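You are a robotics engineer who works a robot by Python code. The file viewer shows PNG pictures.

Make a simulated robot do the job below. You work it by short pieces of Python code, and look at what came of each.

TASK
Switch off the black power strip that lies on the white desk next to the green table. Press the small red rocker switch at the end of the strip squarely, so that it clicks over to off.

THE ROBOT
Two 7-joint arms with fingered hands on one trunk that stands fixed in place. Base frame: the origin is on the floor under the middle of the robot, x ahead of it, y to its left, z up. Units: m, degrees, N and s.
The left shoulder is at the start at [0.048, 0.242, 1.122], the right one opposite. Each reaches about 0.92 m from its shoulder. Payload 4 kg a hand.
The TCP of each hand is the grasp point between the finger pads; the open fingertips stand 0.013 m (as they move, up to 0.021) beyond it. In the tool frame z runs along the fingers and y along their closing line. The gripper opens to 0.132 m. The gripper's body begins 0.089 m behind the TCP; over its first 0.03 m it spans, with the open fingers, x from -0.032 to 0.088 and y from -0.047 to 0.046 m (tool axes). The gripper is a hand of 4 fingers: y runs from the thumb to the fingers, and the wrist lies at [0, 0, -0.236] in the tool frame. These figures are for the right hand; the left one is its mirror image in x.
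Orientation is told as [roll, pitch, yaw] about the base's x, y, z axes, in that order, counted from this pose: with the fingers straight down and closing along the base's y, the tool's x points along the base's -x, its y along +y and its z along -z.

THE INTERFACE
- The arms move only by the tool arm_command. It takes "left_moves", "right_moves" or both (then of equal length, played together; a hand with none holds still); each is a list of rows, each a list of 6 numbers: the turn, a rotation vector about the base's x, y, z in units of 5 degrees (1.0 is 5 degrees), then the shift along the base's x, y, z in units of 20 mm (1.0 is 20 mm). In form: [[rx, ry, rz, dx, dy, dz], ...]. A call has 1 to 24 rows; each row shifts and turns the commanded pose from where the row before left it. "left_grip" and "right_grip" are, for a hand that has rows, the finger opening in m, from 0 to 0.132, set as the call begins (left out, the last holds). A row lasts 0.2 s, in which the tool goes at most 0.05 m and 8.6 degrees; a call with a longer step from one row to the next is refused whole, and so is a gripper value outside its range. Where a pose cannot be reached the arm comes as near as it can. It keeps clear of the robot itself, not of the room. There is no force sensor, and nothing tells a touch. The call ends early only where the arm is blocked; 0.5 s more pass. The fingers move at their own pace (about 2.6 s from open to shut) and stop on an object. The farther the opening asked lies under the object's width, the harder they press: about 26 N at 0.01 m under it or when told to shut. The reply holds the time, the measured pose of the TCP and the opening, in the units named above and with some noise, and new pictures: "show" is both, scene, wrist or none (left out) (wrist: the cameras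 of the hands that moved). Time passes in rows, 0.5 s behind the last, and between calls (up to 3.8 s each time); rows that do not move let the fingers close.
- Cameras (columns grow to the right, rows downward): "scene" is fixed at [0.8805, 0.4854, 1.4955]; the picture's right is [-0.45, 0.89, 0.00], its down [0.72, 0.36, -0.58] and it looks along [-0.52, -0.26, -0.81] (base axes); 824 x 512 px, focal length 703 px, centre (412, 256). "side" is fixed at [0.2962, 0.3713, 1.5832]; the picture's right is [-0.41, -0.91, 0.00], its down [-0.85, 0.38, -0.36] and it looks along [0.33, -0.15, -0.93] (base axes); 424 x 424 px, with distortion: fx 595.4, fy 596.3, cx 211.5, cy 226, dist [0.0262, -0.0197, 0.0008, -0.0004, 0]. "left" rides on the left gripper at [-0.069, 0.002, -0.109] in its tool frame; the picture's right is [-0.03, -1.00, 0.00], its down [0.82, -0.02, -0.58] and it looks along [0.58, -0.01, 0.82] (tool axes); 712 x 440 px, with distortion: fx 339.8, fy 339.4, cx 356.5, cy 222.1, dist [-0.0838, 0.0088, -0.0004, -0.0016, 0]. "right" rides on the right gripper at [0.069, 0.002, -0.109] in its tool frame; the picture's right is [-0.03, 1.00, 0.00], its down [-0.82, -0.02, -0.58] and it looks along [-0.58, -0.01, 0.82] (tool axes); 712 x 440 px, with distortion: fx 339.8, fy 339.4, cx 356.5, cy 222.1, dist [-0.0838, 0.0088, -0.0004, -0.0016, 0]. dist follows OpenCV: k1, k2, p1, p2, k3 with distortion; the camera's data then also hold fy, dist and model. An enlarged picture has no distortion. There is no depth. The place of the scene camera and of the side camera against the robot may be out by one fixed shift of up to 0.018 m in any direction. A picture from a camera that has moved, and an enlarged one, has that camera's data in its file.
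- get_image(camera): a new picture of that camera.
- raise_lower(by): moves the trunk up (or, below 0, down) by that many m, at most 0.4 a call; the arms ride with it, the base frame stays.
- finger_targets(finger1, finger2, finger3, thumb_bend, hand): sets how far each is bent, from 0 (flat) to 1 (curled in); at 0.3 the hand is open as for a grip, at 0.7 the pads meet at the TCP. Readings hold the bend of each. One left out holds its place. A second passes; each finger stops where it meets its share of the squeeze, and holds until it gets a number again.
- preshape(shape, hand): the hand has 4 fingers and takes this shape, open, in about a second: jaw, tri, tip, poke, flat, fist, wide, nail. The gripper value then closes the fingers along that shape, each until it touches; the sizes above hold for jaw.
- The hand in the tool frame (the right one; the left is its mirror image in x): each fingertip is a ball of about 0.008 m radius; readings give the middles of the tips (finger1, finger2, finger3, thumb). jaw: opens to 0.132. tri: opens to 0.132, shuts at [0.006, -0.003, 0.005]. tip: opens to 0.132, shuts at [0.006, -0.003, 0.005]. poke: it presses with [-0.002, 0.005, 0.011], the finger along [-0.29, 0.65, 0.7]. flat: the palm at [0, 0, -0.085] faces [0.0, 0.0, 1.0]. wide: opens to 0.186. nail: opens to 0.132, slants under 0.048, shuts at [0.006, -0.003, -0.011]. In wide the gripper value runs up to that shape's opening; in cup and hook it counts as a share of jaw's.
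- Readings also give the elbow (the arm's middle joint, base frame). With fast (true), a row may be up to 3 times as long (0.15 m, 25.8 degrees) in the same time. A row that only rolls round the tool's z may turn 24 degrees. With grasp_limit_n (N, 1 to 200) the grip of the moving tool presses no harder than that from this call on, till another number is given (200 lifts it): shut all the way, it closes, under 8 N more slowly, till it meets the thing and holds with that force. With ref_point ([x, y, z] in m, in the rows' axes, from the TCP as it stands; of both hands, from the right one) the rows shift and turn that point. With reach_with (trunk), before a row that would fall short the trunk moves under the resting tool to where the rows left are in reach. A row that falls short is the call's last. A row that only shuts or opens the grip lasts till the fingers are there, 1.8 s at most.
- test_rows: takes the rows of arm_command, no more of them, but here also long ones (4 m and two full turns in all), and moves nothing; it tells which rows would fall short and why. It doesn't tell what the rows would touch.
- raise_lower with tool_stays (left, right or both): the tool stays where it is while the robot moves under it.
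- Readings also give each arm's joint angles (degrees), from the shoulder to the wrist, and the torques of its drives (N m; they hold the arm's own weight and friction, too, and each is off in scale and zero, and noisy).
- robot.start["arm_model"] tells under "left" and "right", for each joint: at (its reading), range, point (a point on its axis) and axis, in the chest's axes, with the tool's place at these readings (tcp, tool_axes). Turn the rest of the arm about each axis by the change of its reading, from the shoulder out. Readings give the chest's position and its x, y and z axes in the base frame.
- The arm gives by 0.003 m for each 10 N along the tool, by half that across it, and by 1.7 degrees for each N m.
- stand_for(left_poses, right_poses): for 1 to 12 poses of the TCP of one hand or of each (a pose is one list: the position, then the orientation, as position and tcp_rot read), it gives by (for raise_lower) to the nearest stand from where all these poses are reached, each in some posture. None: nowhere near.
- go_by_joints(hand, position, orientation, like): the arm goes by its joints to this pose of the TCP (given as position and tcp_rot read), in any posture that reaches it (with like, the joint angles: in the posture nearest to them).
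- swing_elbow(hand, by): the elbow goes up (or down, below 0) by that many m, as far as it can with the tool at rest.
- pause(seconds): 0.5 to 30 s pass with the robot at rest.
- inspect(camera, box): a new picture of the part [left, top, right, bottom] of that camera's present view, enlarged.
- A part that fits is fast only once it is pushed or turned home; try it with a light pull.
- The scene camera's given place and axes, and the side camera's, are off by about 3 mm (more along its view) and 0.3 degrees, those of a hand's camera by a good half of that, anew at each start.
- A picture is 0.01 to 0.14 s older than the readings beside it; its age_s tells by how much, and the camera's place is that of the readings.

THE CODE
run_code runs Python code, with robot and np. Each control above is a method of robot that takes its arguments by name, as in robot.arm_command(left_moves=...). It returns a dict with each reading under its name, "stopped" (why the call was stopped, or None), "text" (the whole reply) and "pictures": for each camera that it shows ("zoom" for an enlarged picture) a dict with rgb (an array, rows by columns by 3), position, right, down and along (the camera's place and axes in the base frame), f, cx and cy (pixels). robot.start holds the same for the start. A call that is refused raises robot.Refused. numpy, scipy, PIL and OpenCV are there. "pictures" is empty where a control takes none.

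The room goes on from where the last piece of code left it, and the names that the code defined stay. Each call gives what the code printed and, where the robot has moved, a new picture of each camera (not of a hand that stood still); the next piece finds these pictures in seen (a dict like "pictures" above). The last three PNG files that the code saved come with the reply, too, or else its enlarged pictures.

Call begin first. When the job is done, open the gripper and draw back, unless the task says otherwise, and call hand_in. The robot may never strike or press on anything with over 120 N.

Request:
begin()

```text
The code runs in /workdir/runs/start0.
t: 0.0
left_position: [0.4037, 0.4786, 0.9992]
left_tcp_rot: [0.0, 0.0, 0.0]
left_grip_width: 0.1318
left_shape: jaw
left_bend: [0.3, 0.3, 0.3, 0.3]
left_fingertips: [[-0.0185, 0.0742, 0.0053], [0.0177, 0.0742, 0.0052], [0.0178, -0.0741, 0.0046], [-0.0177, -0.0733, 0.0045]]
left_joint angles: [59.7, 79.7, -29.2, 110.0, 92.6, -115.3, 117.6]
left_joint torques: [9.2, 9.09, 6.92, 0.33, -0.01, -0.17, -0.01]
left_elbow: [0.1273, 0.5876, 1.0982]
right_position: [0.535, 0.0944, 1.0938]
right_tcp_rot: [-0.1, 0.2, 0.0]
right_grip_width: 0.132
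right_shape: jaw
right_bend: [0.3, 0.3, 0.3, 0.3]
right_fingertips: [[0.0173, 0.0738, 0.0056], [-0.0177, 0.074, 0.0046], [-0.0185, -0.0738, 0.0051], [0.0182, -0.074, 0.0052]]
right_joint angles: [106.4, -8.0, -64.9, 57.0, 85.6, -115.2, -23.8]
right_joint torques: [18.08, 1.28, 6.33, 0.57, 0.28, 0.09, -0.14]
right_elbow: [0.3859, -0.1613, 1.1976]
trunk travel left (down, up): [-0.35, 0.405]
chest position: [0.0297, 0.0009, 1.1227]
chest axes: [[0.9938, -0.0002, -0.1109], [0.0002, 1.0, -0.0001], [0.1109, 0.0001, 0.9938]]
at 0 s; pictures: scene, right, left, side
```

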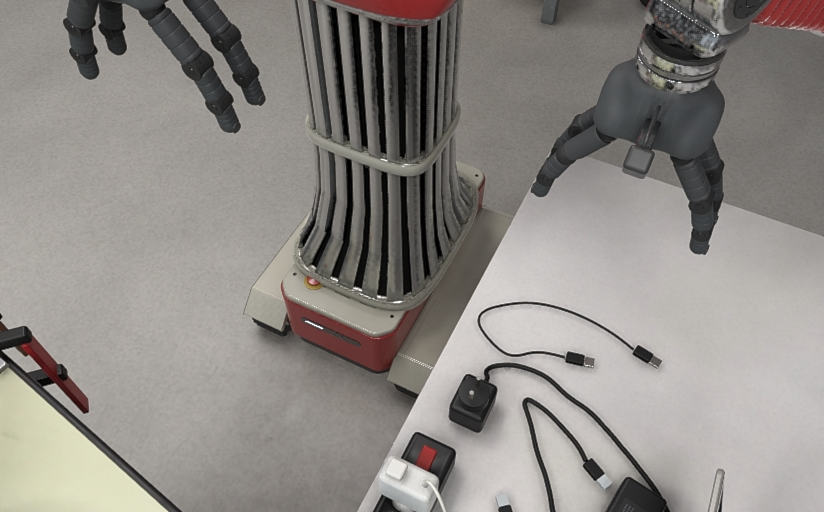

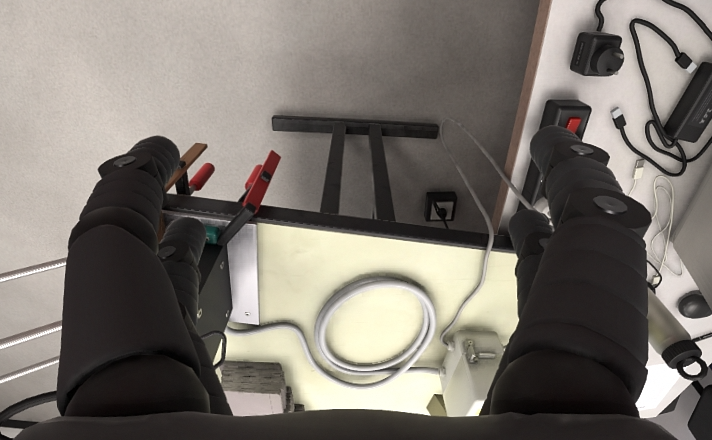

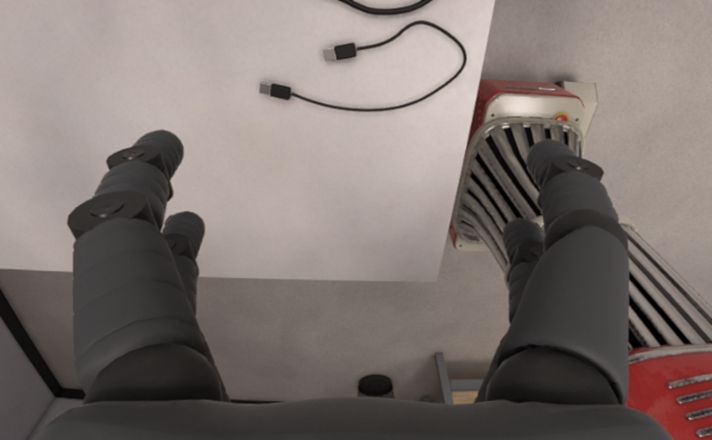

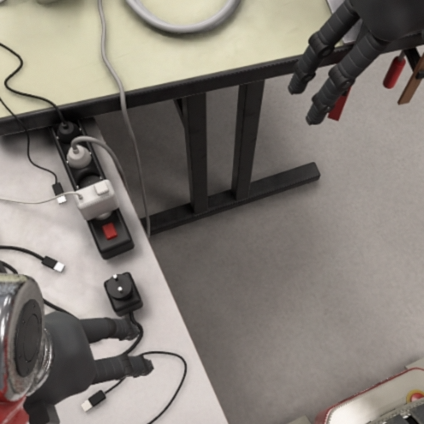

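```python
import numpy as np, cv2
from PIL import Image
S=robot.start
print(S.keys())
for k,v in S['pictures'].items():
    print(k,{a:(np.round(b,4).tolist() if a not in('rgb','model') else None) for a,b in v.items()})
print(S['arm_model'])
z1=robot.inspect(camera='scene',box=[360,410,500,512])
z2=robot.inspect(camera='side',box=[60,170,160,270])
z3=robot.inspect(camera='right',box=[520,80,630,170])
for z in (z1,z2,z3):
    print(z['text'])
    v=z['pictures']['zoom']; print(v['rgb'].shape,{a:(np.round(b,4).tolist() if a not in('rgb','model') else None) for a,b in v.items()})
```

```text
dict_keys(['stopped', 'text', 't', 'left_position', 'left_tcp_rot', 'left_grip_width', 'left_shape', 'left_bend', 'left_fingertips', 'left_joint angles', 'left_joint torques', 'left_elbow', 'right_position', 'right_tcp_rot', 'right_grip_width', 'right_shape', 'right_bend', 'right_fingertips', 'right_joint angles', 'right_joint torques', 'right_elbow', 'trunk travel left (down, up)', 'chest position', 'chest axes', 'pictures', 'arm_model'])
scene {'position': [0.8805, 0.4854, 1.4955], 'right': [-0.4486, 0.8937, 0.0], 'down': [0.725, 0.3639, -0.5848], 'along': [-0.5227, -0.2624, -0.8112], 'f': 703.4, 'cx': 412.0, 'cy': 256.0, 'age_s': 0.042, 'rgb': None}
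right {'position': [0.4671, 0.0954, 1.2037], 'right': [0.0249, 0.9997, -0.0017], 'down': [0.8163, -0.0194, 0.5773], 'along': [0.5771, -0.0158, -0.8165], 'f': 339.8, 'cx': 356.5, 'cy': 222.1, 'fy': 339.4, 'dist': [-0.0838, 0.0088, -0.0004, -0.0016, 0.0], 'model': None, 'age_s': 0.024, 'rgb': None}
left {'position': [0.4705, 0.4804, 1.1101], 'right': [0.0252, -0.9997, 0.0005], 'down': [-0.8154, -0.0202, 0.5787], 'along': [-0.5784, -0.015, -0.8155], 'f': 339.8, 'cx': 356.5, 'cy': 222.1, 'fy': 339.4, 'dist': [-0.0838, 0.0088, -0.0004, -0.0016, 0.0], 'model': None, 'age_s': 0.03, 'rgb': None}
side {'position': [0.2962, 0.3713, 1.5832], 'right': [-0.4089, -0.9126, 0.0], 'down': [-0.8526, 0.382, -0.3566], 'along': [0.3254, -0.1458, -0.9343], 'f': 595.4, 'cx': 211.5, 'cy': 226.0, 'fy': 596.3, 'dist': [0.0262, -0.0197, 0.0008, -0.0004, 0.0], 'model': None, 'age_s': 0.037, 'rgb': None}
{'left': {'at': [59.74, 79.65, -29.19, 110.01, 92.63, -115.26, 117.59], 'range': [[-66.0, 170.0], [-23.0, 147.0], [-147.0, 147.0], [2.0, 144.0], [-164.0, 164.0], [-115.0, 115.0], [-172.0, 172.0]], 'point': [[0.0188, 0.1703, 0.0014], [0.0188, 0.2423, 0.0014], [0.0353, 0.3467, -0.0081], [0.1001, 0.5874, -0.0147], [0.1918, 0.5713, 0.0417], [0.3581, 0.4783, 0.1556], [0.3642, 0.4783, 0.1009]], 'axis': [[0.0, -1.0, -0.0001], [0.5032, -0.0001, 0.8642], [-0.1552, -0.9837, 0.0903], [0.4968, -0.1567, -0.8536], [-0.7492, 0.419, -0.513], [-0.4603, -0.8862, -0.0515], [-0.1109, -0.0001, 0.9938]], 'slides': [False, False, False, False, False, False, False], 'tcp': [0.3843, 0.4783, -0.0793], 'tool_axes': [[-0.9938, 0.0, -0.1109], [0.0, 1.0, 0.0001], [0.1109, 0.0001, -0.9938]]}, 'right': {'at': [106.38, -8.04, -64.95, 57.0, 85.57, -115.19, -23.75], 'range': [[-66.0, 170.0], [-23.0, 147.0], [-147.0, 147.0], [2.0, 144.0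], [-164.0, 164.0], [-115.0, 115.0], [-172.0, 172.0]], 'point': [[0.0188, -0.1705, 0.0014], [0.0188, -0.2425, 0.0014], [0.1196, -0.2277, 0.0311], [0.3472, -0.1654, 0.1119], [0.4087, -0.0903, 0.1613], [0.4786, 0.0936, 0.2641], [0.4847, 0.0935, 0.2094]], 'axis': [[0.0, -1.0, -0.0001], [0.2829, 0.0001, -0.9592], [0.9497, 0.1398, 0.2801], [-0.1995, -0.4193, 0.8856], [0.3149, 0.8284, 0.4632], [0.9097, -0.4026, 0.1016], [0.1108, -0.0003, -0.9938]], 'slides': [False, False, False, False, False, False, False], 'tcp': [0.5048, 0.0935, 0.0292], 'tool_axes': [[-0.9938, -0.0002, -0.1108], [-0.0002, 1.0, -0.0003], [0.1108, -0.0003, -0.9938]]}}
5.02 times; it has an f, cx and cy of its own
(512, 824, 3) {'position': [0.8805, 0.4854, 1.4955], 'right': [-0.4486, 0.8937, 0.0], 'down': [0.725, 0.3639, -0.5848], 'along': [-0.5227, -0.2624, -0.8112], 'f': 3530.6, 'cx': 321.6, 'cy': -773.0, 'age_s': 0.042, 'rgb': None}
4.25 times; it has an f, cx and cy of its own
(424, 424, 3) {'position': [0.2962, 0.3713, 1.5832], 'right': [-0.4089, -0.9126, 0.0], 'down': [-0.8526, 0.382, -0.3566], 'along': [0.3254, -0.1458, -0.9343], 'f': 2529.6, 'cx': 642.4, 'cy': 237.4, 'age_s': 0.037, 'rgb': None}
4.41 times; it has an f, cx and cy of its own
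(443, 712, 3) {'position': [0.4671, 0.0954, 1.2037], 'right': [0.0249, 0.9997, -0.0017], 'down': [0.8163, -0.0194, 0.5773], 'along': [0.5771, -0.0158, -0.8165], 'f': 1499.9, 'cx': -667.7, 'cy': 678.1, 'age_s': 0.024, 'rgb': None}
at 0 s; pictures: 002_zoom.png, 003_zoom.png, 004_zoom.png
```

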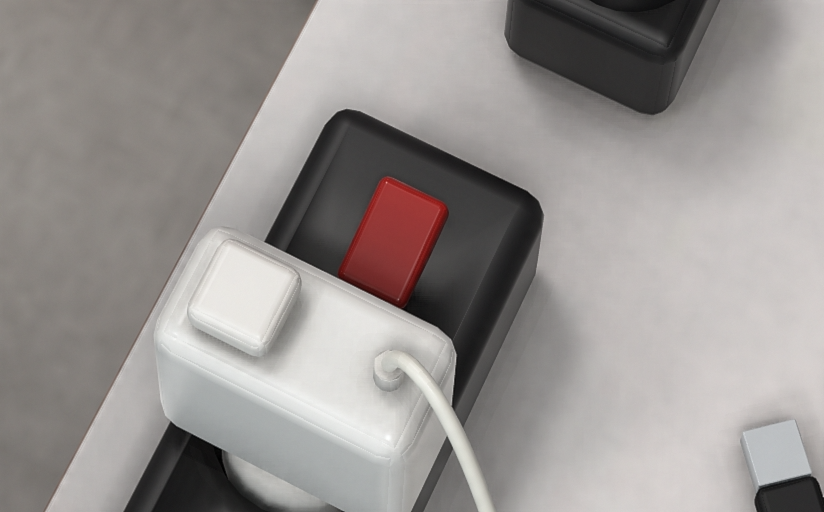

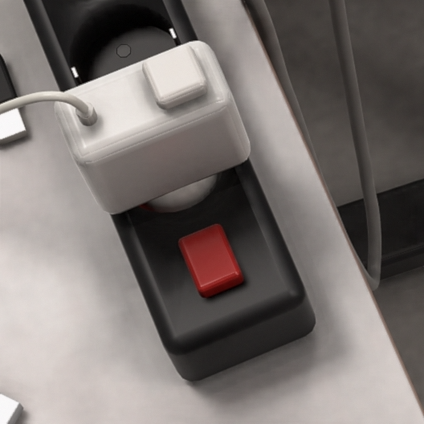

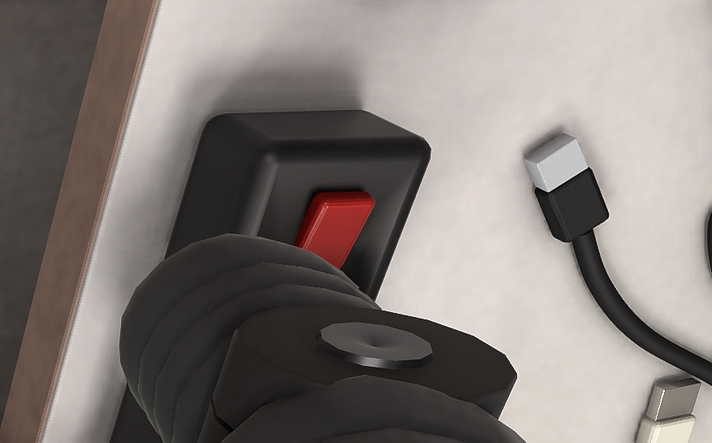

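```python
def ray(c,u,v):
    fx=c['f'];fy=c.get('fy',fx)
    if c.get('dist') is not None:
        K=np.array([[fx,0,c['cx']],[0,fy,c['cy']],[0,0,1.]])
        p=cv2.undistortPoints(np.array([[[u,v]]],float),K,np.array(c['dist']))[0,0]
    else: p=[(u-c['cx'])/fx,(v-c['cy'])/fy]
    d=np.array(c['along'])+p[0]*np.array(c['right'])+p[1]*np.array(c['down'])
    return np.array(c['position']),d/np.linalg.norm(d)
def tri(*obs):
    A=np.zeros((3,3));b=np.zeros(3);R=[]
    for c,u,v in obs:
        o,d=ray(c,u,v);M=np.eye(3)-np.outer(d,d);A+=M;b+=M@o;R.append((o,M))
    p=np.linalg.solve(A,b)
    return p.round(4),[round(float(np.linalg.norm(M@(p-o))),4) for o,M in R]
def onz(c,u,v,z):
    o,d=ray(c,u,v);return (o+d*(z-o[2])/d[2]).round(4)
def proj(c,p):
    d=np.array(p)-np.array(c['position']);q=np.array([d@c['right'],d@c['down'],d@c['along']])
    fx=c['f'];fy=c.get('fy',fx)
    K=np.array([[fx,0,c['cx']],[0,fy,c['cy']],[0,0,1.]])
    return cv2.projectPoints(q[None],np.zeros(3),np.zeros(3),K,np.array(c.get('dist') or [0,0,0,0,0],float))[0][0,0]
a,b,c=[z['pictures']['zoom'] for z in (z1,z2,z3)]
print('near -y',tri((a,387,179),(b,241,274)),tri((a,387,179),(b,241,274),(c,326,200)))
print('near +y',tri((a,445,206),(b,201,288)),tri((a,445,206),(b,201,288),(c,373,198)))
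print('far -y',tri((a,340,274),(b,220,225)))
print('far +y',tri((a,402,305),(b,181,240)))
print('adapter cable',tri((a,388,378),(b,88,117)))
print('adapter btn',tri((a,243,292),(b,174,76)))
print('strip corner',tri((a,345,115),(b,300,296)),tri((a,535,200),(b,170,345)))
print('usb', tri((a,797,421),(b,0,400)) )
```

```text
near -y (array([0.6265, 0.3745, 0.7626]), [0.0008, 0.0008]) (array([0.6217, 0.3768, 0.7649]), [0.0063, 0.0038, 0.0097])
near +y (array([0.6268, 0.3886, 0.7641]), [0.0011, 0.0011]) (array([0.6218, 0.3906, 0.7651]), [0.0062, 0.0042, 0.0098])
far -y (array([0.6483, 0.3744, 0.7586]), [0.0011, 0.0011])
far +y (array([0.6484, 0.3889, 0.7588]), [0.001, 0.001])
adapter cable (array([0.6793, 0.4002, 0.8125]), [0.0014, 0.0014])
adapter btn (array([0.6787, 0.3687, 0.8186]), [0.0016, 0.0016])
strip corner (array([0.6144, 0.3586, 0.7531]), [0.001, 0.001]) (array([0.6145, 0.4051, 0.7574]), [0.0018, 0.0018])
usb (array([0.6268, 0.47  , 0.7375]), [0.0011, 0.0011])
at 0 s; pictures: none, as the robot has not moved
```

```python
r=robot.preshape(shape='poke',hand='left')
print(r['text'])
```

```text
t: 1.6
left_position: [0.4038, 0.4794, 0.9993]
left_tcp_rot: [0.0, 0.1, 0.0]
left_grip_width: 0.0003
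left_shape: poke
left_bend: [0.8, 0.8, 0.8, 0.3]
left_fingertips: [[-0.018, 0.0096, -0.0302], [0.0186, 0.0097, -0.0305], [0.018, -0.0098, -0.0312], [-0.0007, 0.0026, 0.0051]]
left_joint angles: [59.6, 79.6, -29.2, 110.1, 92.6, -115.2, 117.6]
left_joint torques: [9.32, 8.93, 6.98, 0.31, -0.01, -0.13, -0.01]
left_elbow: [0.1285, 0.5863, 1.0984]
right_position: [0.5349, 0.0943, 1.0936]
right_tcp_rot: [-0.1, 0.2, 0.0]
right_grip_width: 0.132
right_shape: jaw
right_bend: [0.3, 0.3, 0.3, 0.3]
right_fingertips: [[0.0173, 0.0738, 0.0056], [-0.0177, 0.074, 0.0046], [-0.0185, -0.0738, 0.0051], [0.0182, -0.074, 0.0052]]
right_joint angles: [106.3, -8.0, -64.9, 57.1, 85.6, -115.2, -23.7]
right_joint torques: [17.89, 0.99, 6.1, 0.31, 0.21, 0.15, -0.11]
right_elbow: [0.3879, -0.1657, 1.1938]
trunk travel left (down, up): [-0.35, 0.405]
chest position: [0.0297, 0.0009, 1.1227]
chest axes: [[0.9938, -0.0002, -0.1109], [0.0002, 1.0, -0.0001], [0.1109, 0.0001, 0.9938]]
at 2 s; pictures: scene, left, side
```

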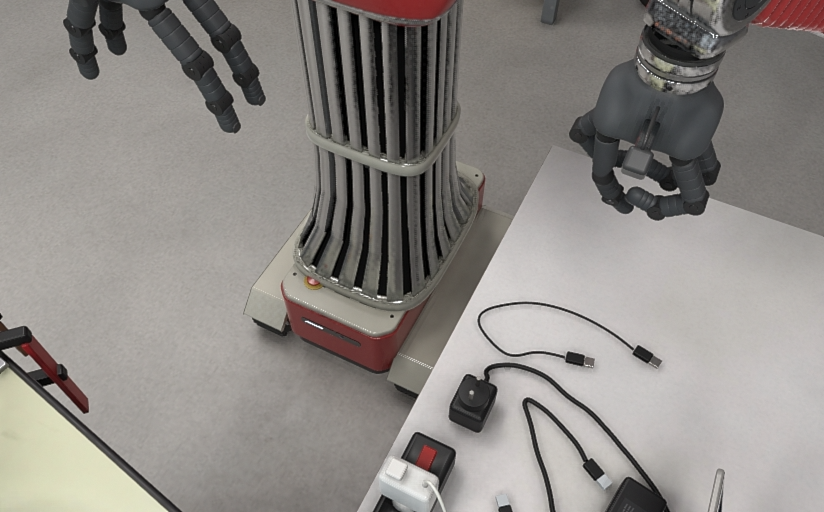

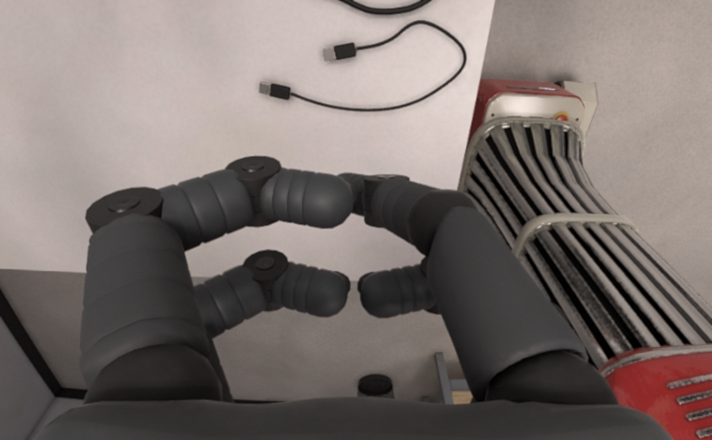

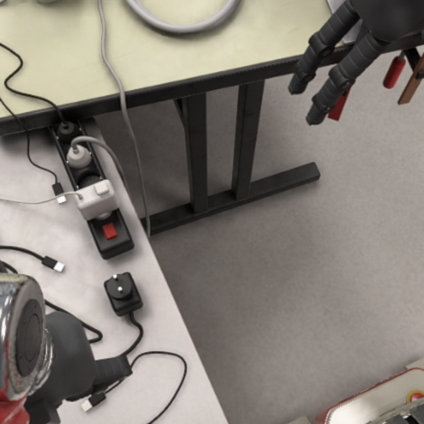

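```python
from scipy.spatial.transform import Rotation as Rot
R0=np.diag([-1.,1,-1])
def Rof(rpy): return Rot.from_euler('xyz',rpy,degrees=True).as_matrix()
def rows_to(p0,Ra,p1,Rb,step=0.02,ang=7,rv=None):
    if rv is None: rv=Rot.from_matrix(Rb@Ra.T).as_rotvec(degrees=True)
    rv=np.array(rv,float);d=np.array(p1)-np.array(p0)
    n=int(max(1,np.ceil(np.linalg.norm(d)/step),np.ceil(np.linalg.norm(rv)/ang)))
    return [list(rv/n/5)+list(d/n/0.02)]*n
p0=np.array([0.4037,0.4786,0.9992])
rows=rows_to(p0,None,[0.48,0.42,0.97],None,ang=8,rv=[0,0,-180])
print(len(rows))
print(robot.test_rows(left_moves=rows)['text'])
rows2=[[0,0,-18,0,0,0],[0,0,-18]+list((np.array([0.48,0.42,0.97])-p0)/0.02),[0,-4,0,0,0,0],[0,0,0]+list((np.array([0.63,0.38,0.85])-[0.48,0.42,0.97])/0.02),[0,0,0,0,0,-5]]
print(robot.test_rows(left_moves=rows2)['text'])
```

```text
23
every row is in reach
left fingertips at the last pose, as now bent (base frame): [[0.461, 0.412, 1.001], [0.497, 0.411, 1.002], [0.497, 0.431, 1.002], [0.478, 0.418, 0.965]]
every row is in reach
left fingertips at the last pose, as now bent (base frame): [[0.602, 0.371, 0.774], [0.635, 0.37, 0.787], [0.635, 0.39, 0.787], [0.63, 0.377, 0.746]]
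at 2 s; pictures: scene, side
```

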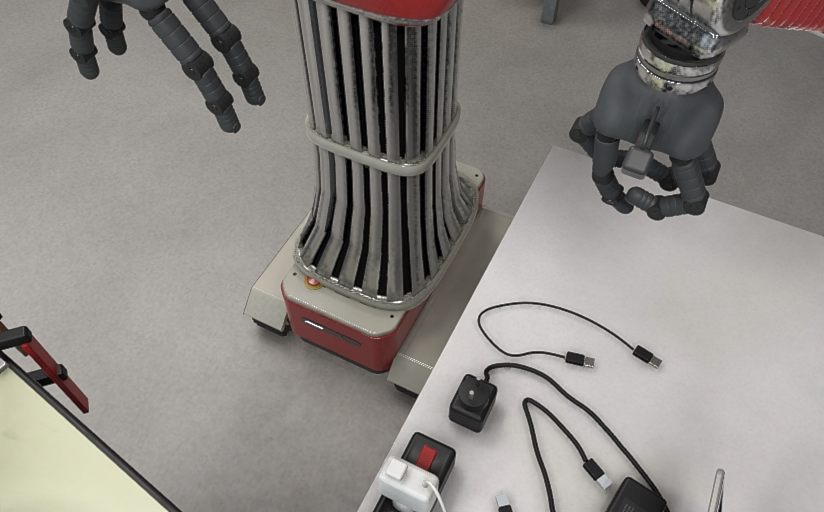

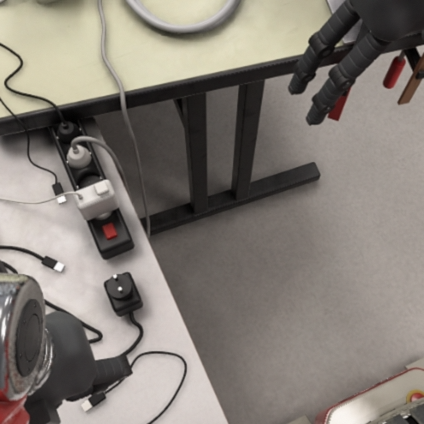

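```python
def brief(r,h='left'):
    print('stopped',r['stopped'],'t',r['t'],r[h+'_position'],r[h+'_tcp_rot'],'J',r[h+'_joint angles'],'T',r[h+'_joint torques'],'elb',r[h+'_elbow'],'tips',r[h+'_fingertips'])
r=robot.arm_command(left_moves=rows);brief(r)
```

```text
stopped None t 7.5 [0.4784, 0.4223, 0.9714] [0.0, -0.2, -179.8] J [82.1, 68.2, -56.8, 102.5, 89.0, -110.5, -57.3] T [13.04, 3.49, 7.44, 0.68, 0.08, -0.31, -0.04] elb [0.2055, 0.5611, 1.0961] tips [[-0.018, 0.0113, -0.0324], [0.0183, 0.0112, -0.0332], [0.018, -0.0113, -0.0326], [-0.0003, 0.0, 0.006]]
at 7 s; pictures: scene, left, side
```

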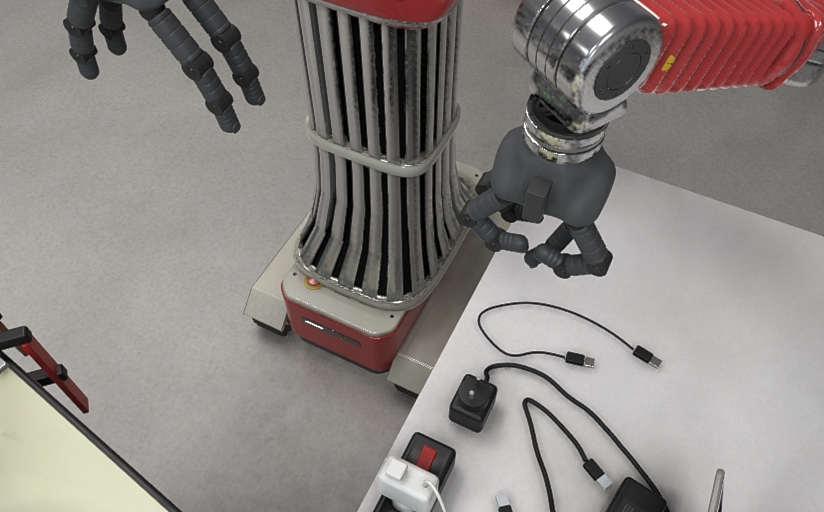

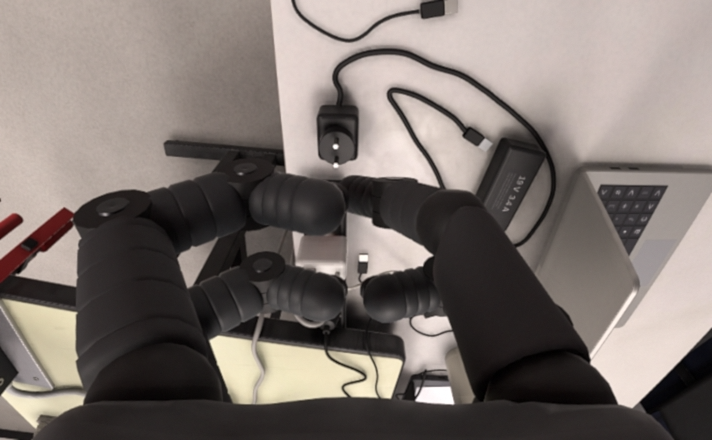

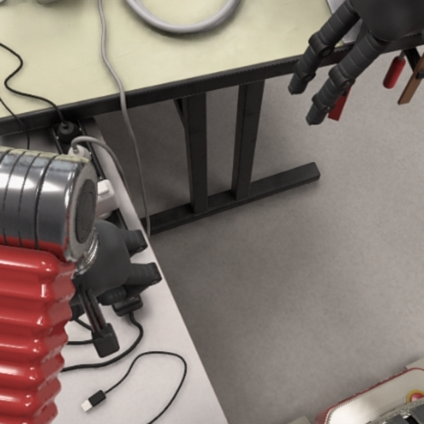

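```python
cmd_p=np.array([0.48,0.42,0.97]);cmd_R=Rof([0,0,180])
def go(p,rpy=None,step=0.02,ang=5,hold=0,**k):
    global cmd_p,cmd_R
    Rb=cmd_R if rpy is None else Rof(rpy)
    rows=rows_to(cmd_p,cmd_R,p,Rb,step,ang)+[[0]*6]*hold
    r=robot.arm_command(left_moves=rows,**k);cmd_p=np.array(p,float);cmd_R=Rb;brief(r);return r
def zoomat(cam,c,p,w,h):
    u,v=proj(c,p);H,W=c['rgb'].shape[:2]
    l=int(np.clip(u-w/2,0,W-w));t=int(np.clip(v-h/2,0,H-h))
    return robot.inspect(camera=cam,box=[l,t,l+w,t+h])['pictures']['zoom']
sw=np.array([0.635,0.382,0.762])
r=go([0.63,0.44,0.91],hold=3,show='wrist')
zA=zoomat('left',r['pictures']['left'],sw,140,88)
r=go([0.63,0.33,0.91],hold=3,show='wrist')
zB=zoomat('left',r['pictures']['left'],sw,140,88)
```

```text
stopped None t 10.0 [0.6289, 0.4412, 0.9115] [0.0, -0.2, -179.9] J [85.3, 46.3, -61.8, 62.5, 73.5, -103.9, -77.8] T [18.06, 2.66, 6.27, 2.66, -0.03, -0.2, 0.04] elb [0.3106, 0.4789, 1.0818] tips [[-0.018, 0.0113, -0.0324], [0.0183, 0.0112, -0.0332], [0.018, -0.0113, -0.0326], [-0.0003, 0.0, 0.006]]
Traceback (most recent call last):
  File "code6", line 14, in <module>
    zA=zoomat('left',r['pictures']['left'],sw,140,88)
  File "code6", line 9, in zoomat
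    u,v=proj(c,p);H,W=c['rgb'].shape[:2]
        ~~~~^^^^^
  File "code2", line 22, in proj
    return cv2.projectPoints(q[None],np.zeros(3),np.zeros(3),K,np.array(c.get('dist') or [0,0,0,0,0],float))[0][0,0]
                                                                        ^^^^^^^^^^^^^^^^^^^^^^^^^^^^
ValueError: The truth value of an array with more than one element is ambiguous. Use a.any() or a.all()
at 10 s; pictures: scene, left, side
```

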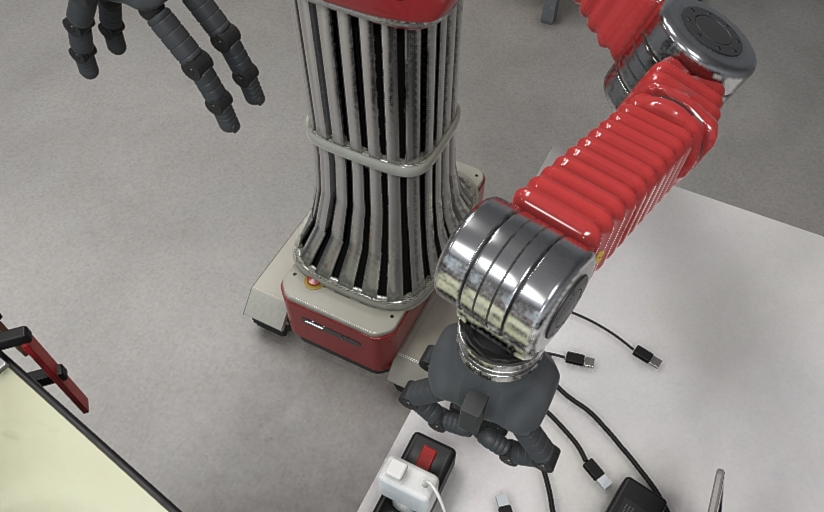

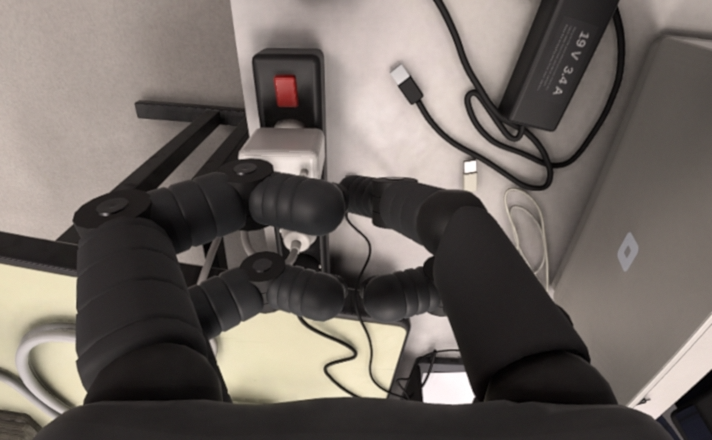

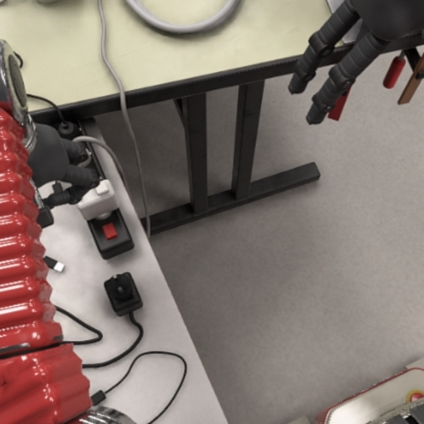

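```python
def proj(c,p):
    d=np.array(p)-np.array(c['position']);q=np.array([d@c['right'],d@c['down'],d@c['along']])
    fx=c['f'];fy=c.get('fy',fx)
    K=np.array([[fx,0,c['cx']],[0,fy,c['cy']],[0,0,1.]])
    D=c.get('dist');D=np.zeros(5) if D is None else np.array(D,float)
    return cv2.projectPoints(q[None],np.zeros(3),np.zeros(3),K,D)[0][0,0]
zA=zoomat('left',seen['left'],sw,140,88)
r=go([0.63,0.32,0.91],hold=3,show='wrist')
zB=zoomat('left',r['pictures']['left'],sw,140,88)
```

```text
stopped None t 11.8 [0.6289, 0.3211, 0.9109] [0.0, -0.2, -179.8] J [84.2, 39.5, -62.6, 72.6, 74.7, -105.5, -61.3] T [19.57, 1.16, 6.77, 2.01, 0.04, -0.24, -0.04] elb [0.3365, 0.4457, 1.0718] tips [[-0.018, 0.0113, -0.0324], [0.0183, 0.0112, -0.0332], [0.018, -0.0113, -0.0326], [-0.0003, 0.0, 0.006]]
at 12 s; pictures: scene, left, side, 014_zoom.png, 016_zoom.png
```

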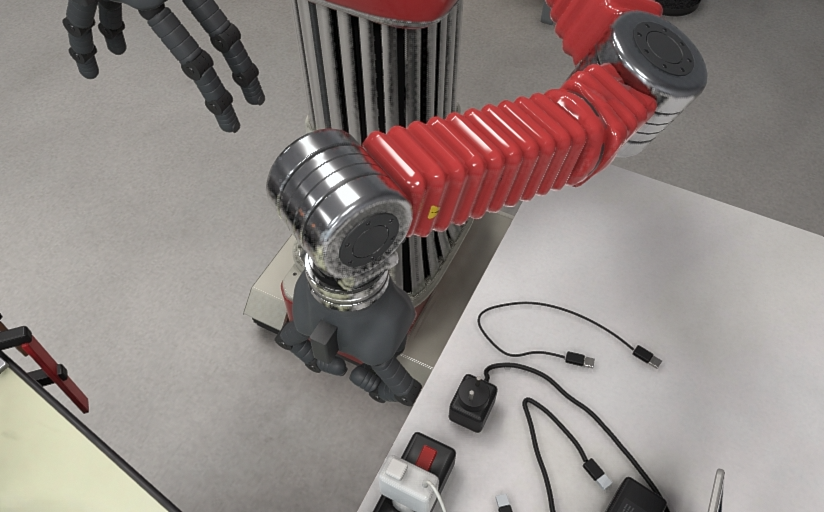

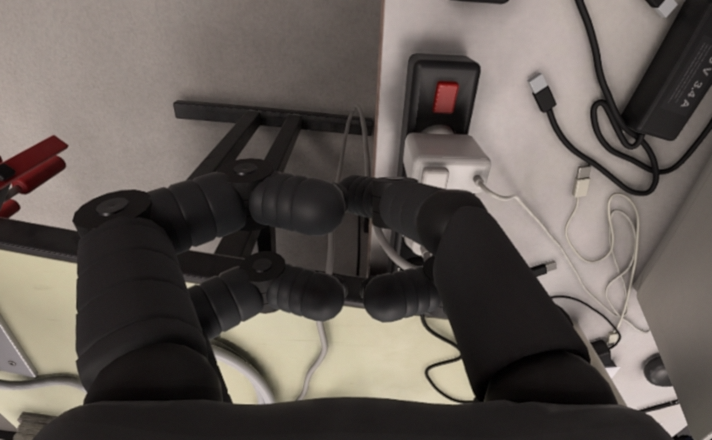

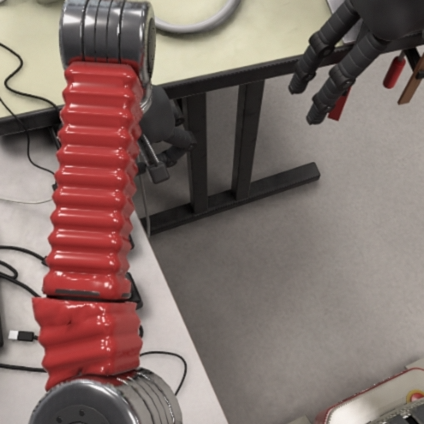

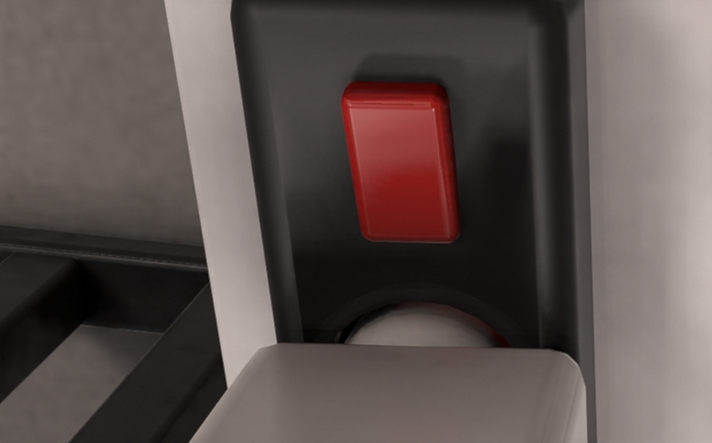

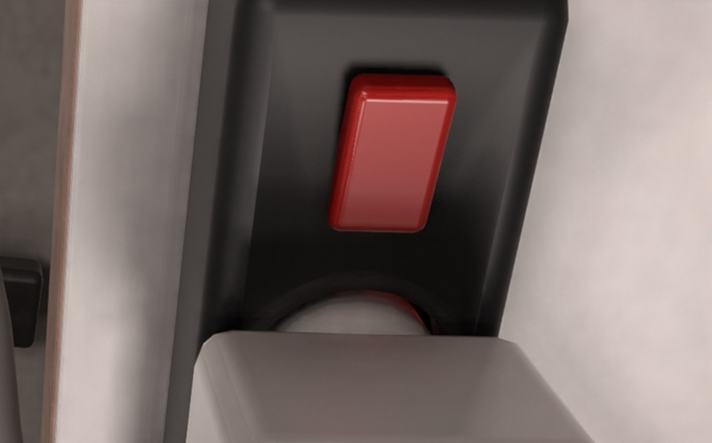

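```python
P=[tri((zA,349,106),(zB,364,99)),tri((zA,435,108),(zB,448,101)),tri((zA,369,237),(zB,341,228)),tri((zA,449,238),(zB,420,229))]
for p in P: print(p)
print('adapter near top corners',tri((zA,272,346),(zB,220,334)))
cz=z3['pictures']['zoom']
print('with right cam',tri((zA,349,106),(zB,364,99),(cz,327,202)),tri((zA,435,108),(zB,448,101),(cz,371,200)))
print('right cam proj',proj(cz,P[0][0]),proj(cz,P[1][0]))
print('scene proj',[proj(a,p[0]).round() for p in P])
print('side proj',[proj(b,p[0]).round() for p in P])
```

```text
(array([0.6159, 0.381 , 0.7609]), [0.0007, 0.0007])
(array([0.6159, 0.394 , 0.7607]), [0.0007, 0.0007])
(array([0.6363, 0.3814, 0.758 ]), [0.0006, 0.0006])
(array([0.6361, 0.3942, 0.7581]), [0.0006, 0.0006])
adapter near top corners (array([0.6542, 0.3636, 0.7593]), [0.0007, 0.0007])
with right cam (array([0.6147, 0.3814, 0.7643]), [0.0012, 0.0012, 0.0011]) (array([0.6147, 0.3942, 0.764 ]), [0.0012, 0.0012, 0.0012])
right cam proj [314.28964652 204.99420551] [358.39957126 203.70403322]
scene proj [array([439., 153.]), array([494., 180.]), array([399., 241.]), array([454., 267.])]
side proj [array([237., 308.]), array([202., 323.]), array([216., 261.]), array([182., 275.])]
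at 12 s; pictures: none, as the robot has not moved
```

```python
off=np.array([-0.0115,0.006,-0.001])
print('adapter near top', tri((a,215,232),(b,222,100))[0]+off, tri((a,447,345),(b,85,155))[0]+off)
print('cable loop',tri((S['pictures']['right'],447,120),(seen['left'],358,108)))
print('plug pins',tri((S['pictures']['scene'],471,392),(S['pictures']['side'],120,289)))
# orientation: yaw 180, then lean about base y by -18 deg, and about x by +8 deg (thumb nearer to upright)
Rp=Rot.from_rotvec([8,0,0],degrees=True).as_matrix()@Rot.from_rotvec([0,-18,0],degrees=True).as_matrix()@Rof([0,0,180])
rpy=Rot.from_matrix(Rp).as_euler('xyz',degrees=True);print(rpy)
Rt=Rp@R0
print('thumb dir',Rt@np.array([0.29,0.65,0.7]),'tool z',Rt[:,2])
tip=np.array([-0.0003,0.0,0.006])
tgt=np.array([0.6195,0.3877,0.7615])
def tcp_for(h,t=None): return (tgt if t is None else t)+[0,0,0.008+h]-Rt@tip
print(tcp_for(0))
r=go(tcp_for(0.09),rpy,step=0.015,ang=4,hold=2)
```

```text
adapter near top [0.6565 0.363  0.8095] [0.6563 0.4126 0.809 ]
cable loop (array([0.7615, 0.3252, 0.3279]), [0.0008, 0.0008])
plug pins (array([0.5479, 0.3967, 0.7655]), [0.0038, 0.0038])
[ -8.40595633  17.81891791 177.41084403]
thumb dir [ 0.49211829 -0.56349319 -0.66098034] tool z [ 0.30901699  0.13236148 -0.9418009 ]
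[0.61793121 0.38689293 0.77524261]
stopped None t 13.6 [0.6163, 0.3877, 0.8646] [-8.4, 17.8, 177.5] J [73.9, 55.2, -63.0, 94.3, 61.2, -88.4, -57.2] T [16.3, 3.83, 7.86, 2.15, -0.18, -0.13, 0.03] elb [0.261, 0.5192, 1.0473] tips [[-0.018, 0.0113, -0.0324], [0.0183, 0.0112, -0.0332], [0.018, -0.0113, -0.0326], [-0.0003, 0.0, 0.006]]
at 14 s; pictures: scene, left, side
```

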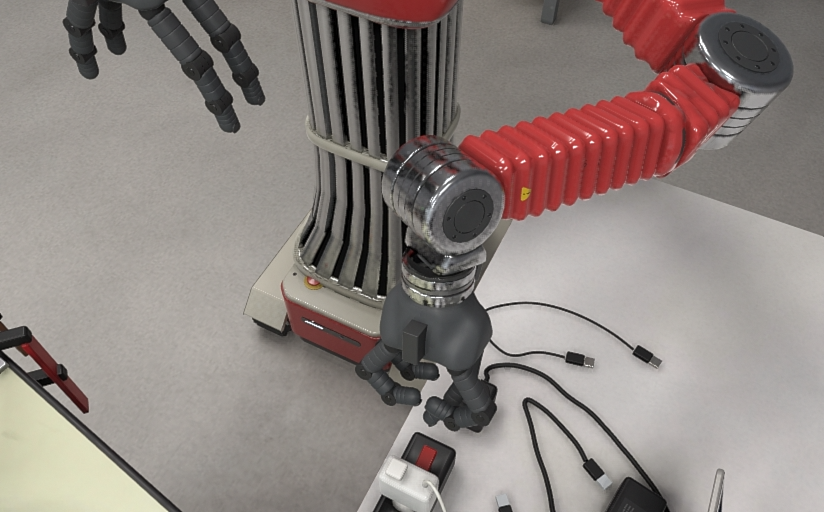

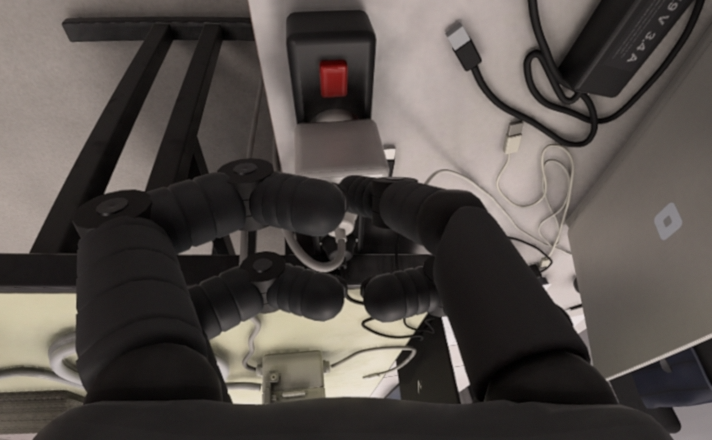

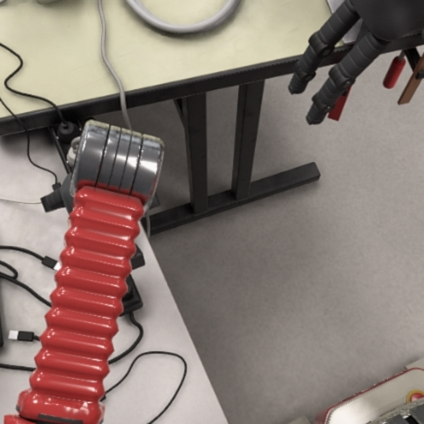

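```python
sw=np.array([0.626,0.3877,0.761])
zC=zoomat('left',seen['left'],sw,130,80)
r=go(tcp_for(0.03),step=0.01,hold=3,show='wrist')
zD=zoomat('left',r['pictures']['left'],sw+[0,0,0.015],180,112)
for z in (zC,zD): print([proj(z,p[0]).round(1) for p in P])
def tipnow(r): return np.array(r['left_position'])+Rof(r['left_tcp_rot'])@R0@np.array(r['left_fingertips'][3])
print(tipnow(r),proj(zD,tipnow(r)))
```

```text
stopped None t 15.5 [0.6163, 0.3881, 0.8055] [-8.4, 17.8, 177.5] J [69.7, 54.9, -66.1, 92.7, 58.4, -81.6, -55.9] T [16.11, 5.26, 7.75, 2.37, -0.25, -0.05, 0.0] elb [0.2573, 0.5161, 1.0258] tips [[-0.018, 0.0113, -0.0324], [0.0183, 0.0112, -0.0332], [0.018, -0.0113, -0.0326], [-0.0003, 0.0, 0.006]]
[array([292.1, 144. ]), array([412.6, 137.7]), array([304.8, 301.2]), array([413.4, 294.4])]
[array([286. ,  77.4]), array([395.3,  69.5]), array([292.5, 191.2]), array([389.3, 183.7])]
[0.61786563 0.38890898 0.7997568 ] [397.28033424 328.80117004]
at 16 s; pictures: scene, left, side, 020_zoom.png, 022_zoom.png
```

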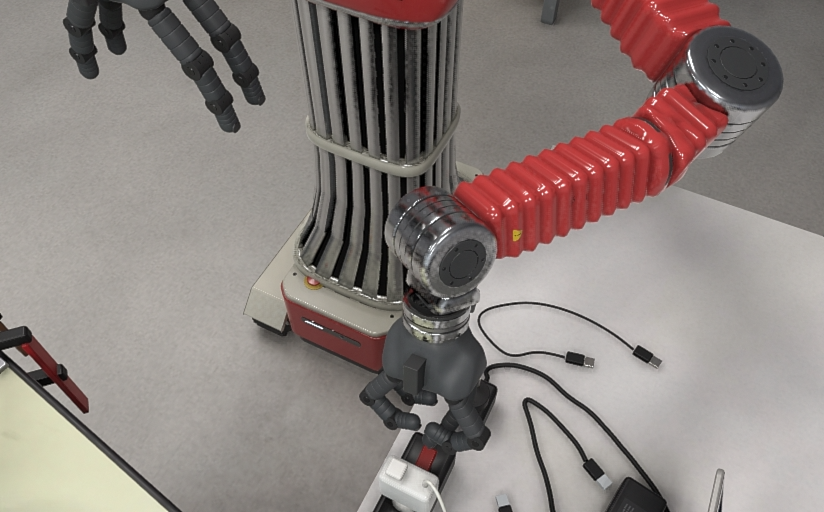

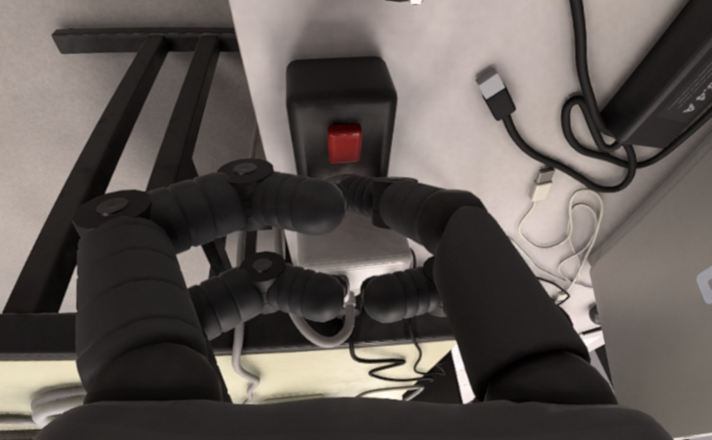

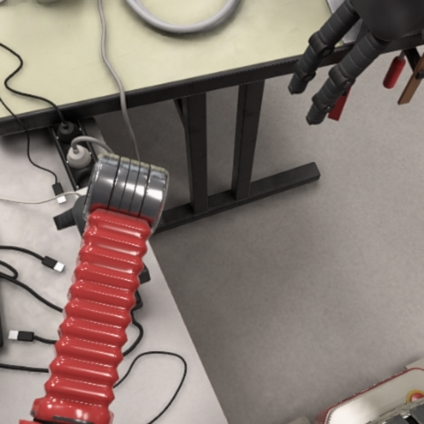

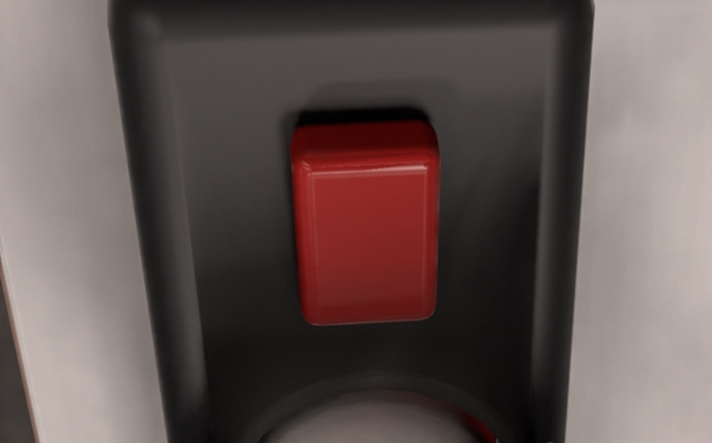

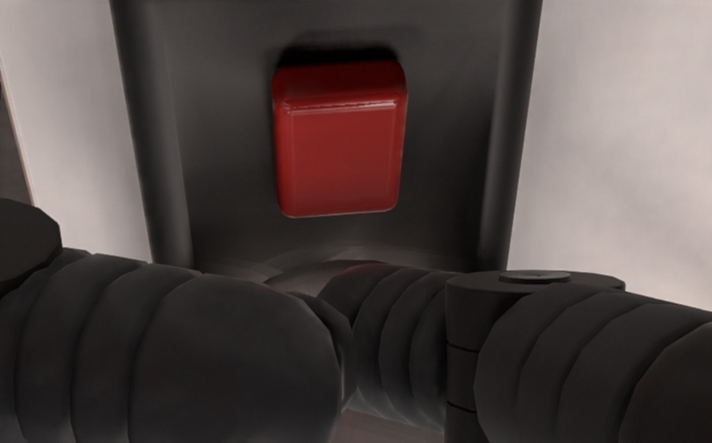

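```python
obs=[[(zA,349,106),(zB,364,99),(zC,309,172),(zD,287,109)],
[(zA,435,108),(zB,448,101),(zC,428,166),(zD,397,101)],
[(zA,369,237),(zB,341,228),(zC,314,319),(zD,290,214)],
[(zA,449,238),(zB,420,229),(zC,428,313),(zD,390,207)]]
P=[tri(*o) for o in obs]
for p,o in zip(P,obs): print(p,tri(*o[2:]))
print(np.mean([p[0] for p in P],0))
zs=robot.inspect(camera='scene',box=[360,400,500,490])['pictures']['zoom']
print(proj(zs,tipnow(r)-off))
```

```text
(array([0.6154, 0.3813, 0.7662]), [0.0009, 0.002, 0.0013, 0.0009]) (array([0.6163, 0.3815, 0.766 ]), [0.0009, 0.0009])
(array([0.6154, 0.394 , 0.766 ]), [0.0009, 0.002, 0.0013, 0.0009]) (array([0.6169, 0.3944, 0.765 ]), [0.0008, 0.0008])
(array([0.6356, 0.3814, 0.7621]), [0.0008, 0.0014, 0.0009, 0.0009]) (array([0.6354, 0.3814, 0.7631]), [0.0008, 0.0008])
(array([0.6354, 0.3943, 0.7624]), [0.0007, 0.0016, 0.0012, 0.0009]) (array([0.6359, 0.3946, 0.7626]), [0.0009, 0.0009])
[0.62545  0.38775  0.764175]
[426.37099207 217.06448173]
at 16 s; pictures: 024_zoom.png
```

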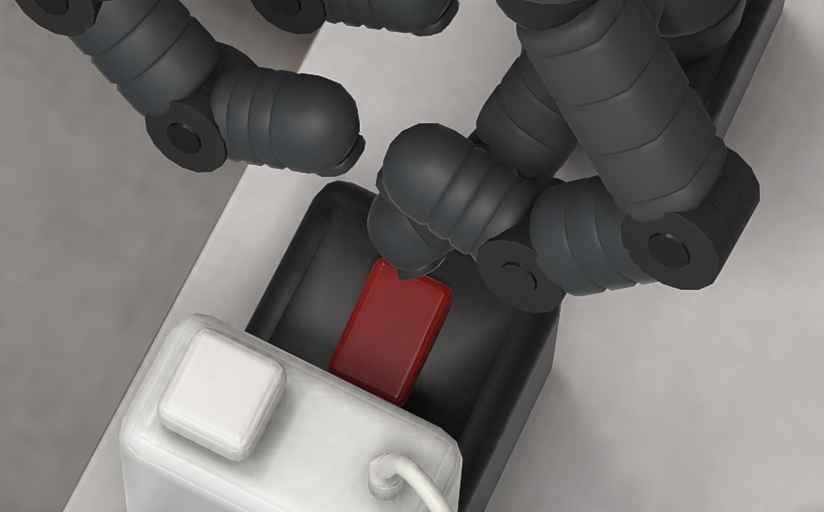

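```python
tgt=np.array([0.6192,0.3880,0.7645])
corr=np.array([0.0016,-0.0010,0])
def look(r):
    global zs,zl
    print('tip',tipnow(r).round(4))
    zs=robot.inspect(camera='scene',box=[365,415,500,499])['pictures']['zoom']
    zl=robot.inspect(camera='left',box=[280,130,430,223])['pictures']['zoom']
    print('scene pred',proj(zs,tipnow(r)-[-0.0115,0.006,0.003]),'left pred',proj(zl,tipnow(r)))
r=go(tcp_for(0.005)+corr,step=0.005,hold=3)
look(r)
```

```text
stopped None t 17.2 [0.6192, 0.3874, 0.784] [-8.4, 17.8, 177.5] J [67.9, 54.1, -66.7, 91.3, 57.1, -79.4, -55.8] T [15.87, 5.05, 7.64, 2.48, -0.27, -0.03, -0.01] elb [0.2544, 0.5128, 1.0186] tips [[-0.018, 0.0113, -0.0324], [0.0183, 0.0112, -0.0332], [0.018, -0.0113, -0.0326], [-0.0003, 0.0, 0.006]]
tip [0.6208 0.3882 0.7783]
scene pred [397.69961206 209.14182307] left pred [372.47148946 317.8397635 ]
at 17 s; pictures: scene, left, side, 026_zoom.png, 027_zoom.png
```

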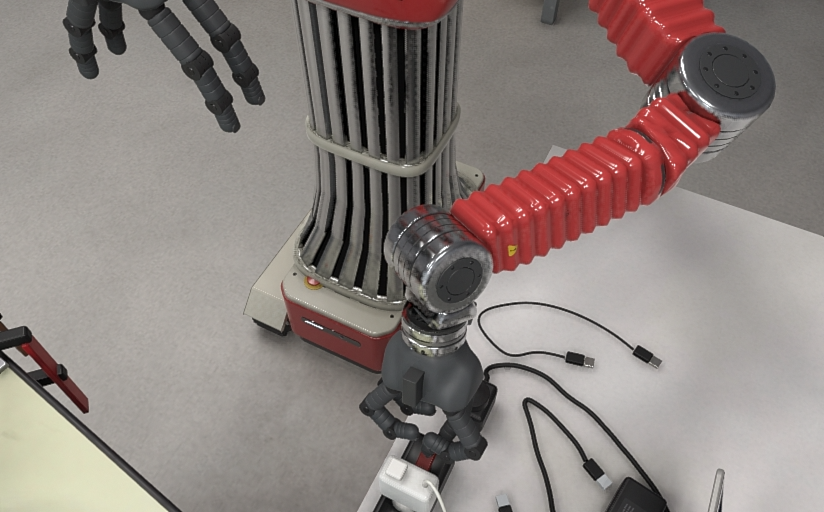

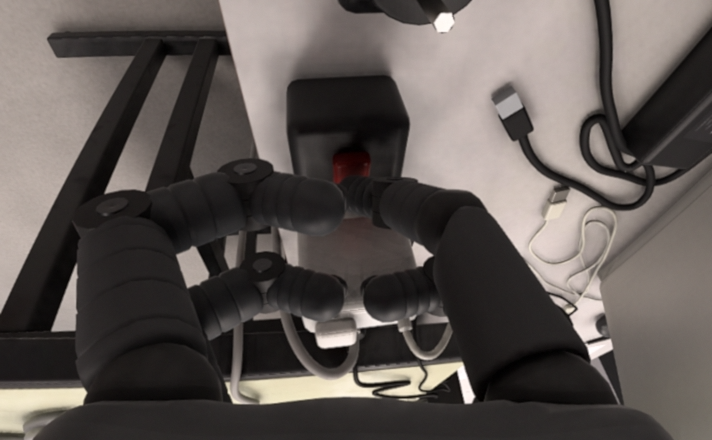

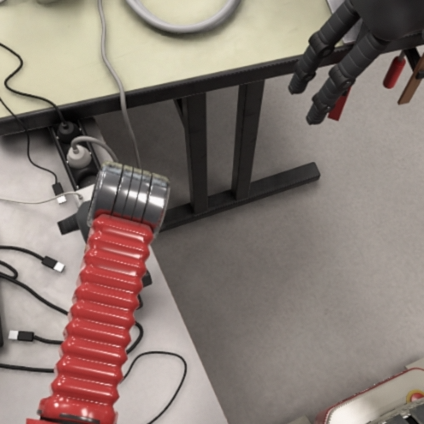

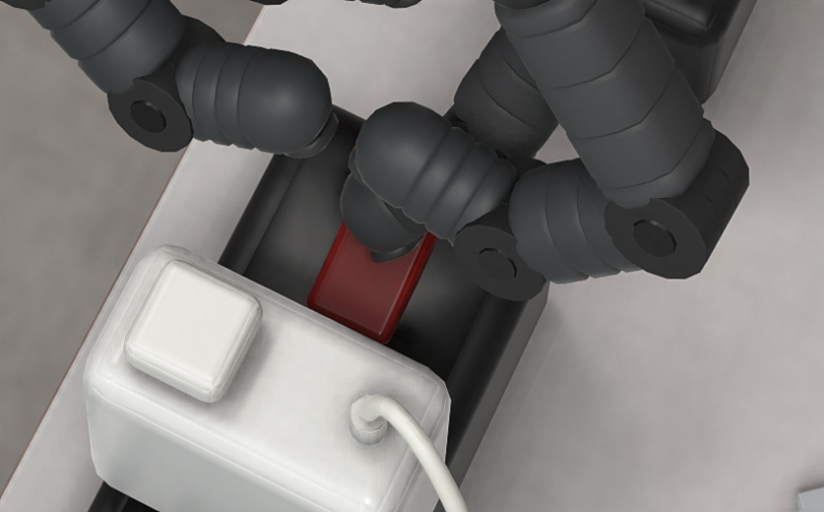

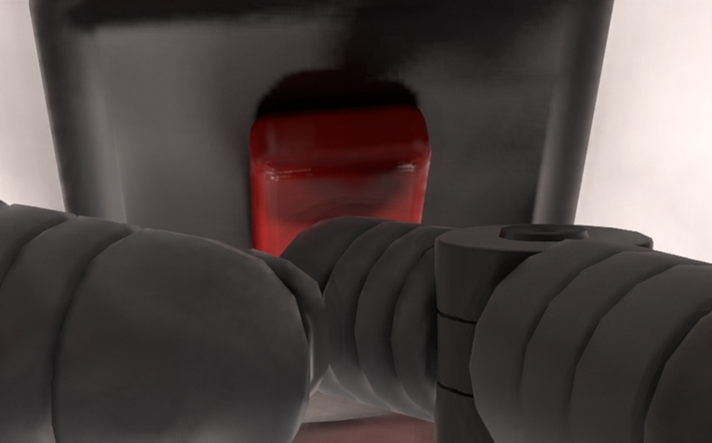

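```python
corr=np.array([0.0002,-0.0012,-0.0005])
r=go(tcp_for(0.004)+corr,step=0.002,hold=1)
r=go(tcp_for(-0.001)+corr,step=0.0015,hold=2)
look(r)
```

```text
stopped None t 17.9 [0.6183, 0.3863, 0.7821] [-8.4, 17.8, 177.5] J [67.7, 54.3, -66.8, 91.6, 56.9, -79.2, -55.6] T [15.54, 5.51, 7.65, 2.25, -0.25, -0.04, -0.03] elb [0.2562, 0.5133, 1.0181] tips [[-0.018, 0.0113, -0.0324], [0.0183, 0.0112, -0.0332], [0.018, -0.0113, -0.0326], [-0.0003, 0.0, 0.006]]
stopped None t 19.2 [0.6168, 0.387, 0.779] [-8.4, 18.0, 177.5] J [67.3, 54.3, -66.8, 91.5, 56.6, -78.7, -55.5] T [12.48, 3.98, 5.47, 1.66, 0.19, -0.27, -0.04] elb [0.2573, 0.5121, 1.0184] tips [[-0.018, 0.0113, -0.0324], [0.0183, 0.0112, -0.0332], [0.018, -0.0113, -0.0326], [-0.0001, -0.0003, 0.0051]]
tip [0.6183 0.388  0.7742]
scene pred [402.19576892 204.6346696 ] left pred [377.91438331 290.76042161]
at 19 s; pictures: scene, left, side, 031_zoom.png, 032_zoom.png
```

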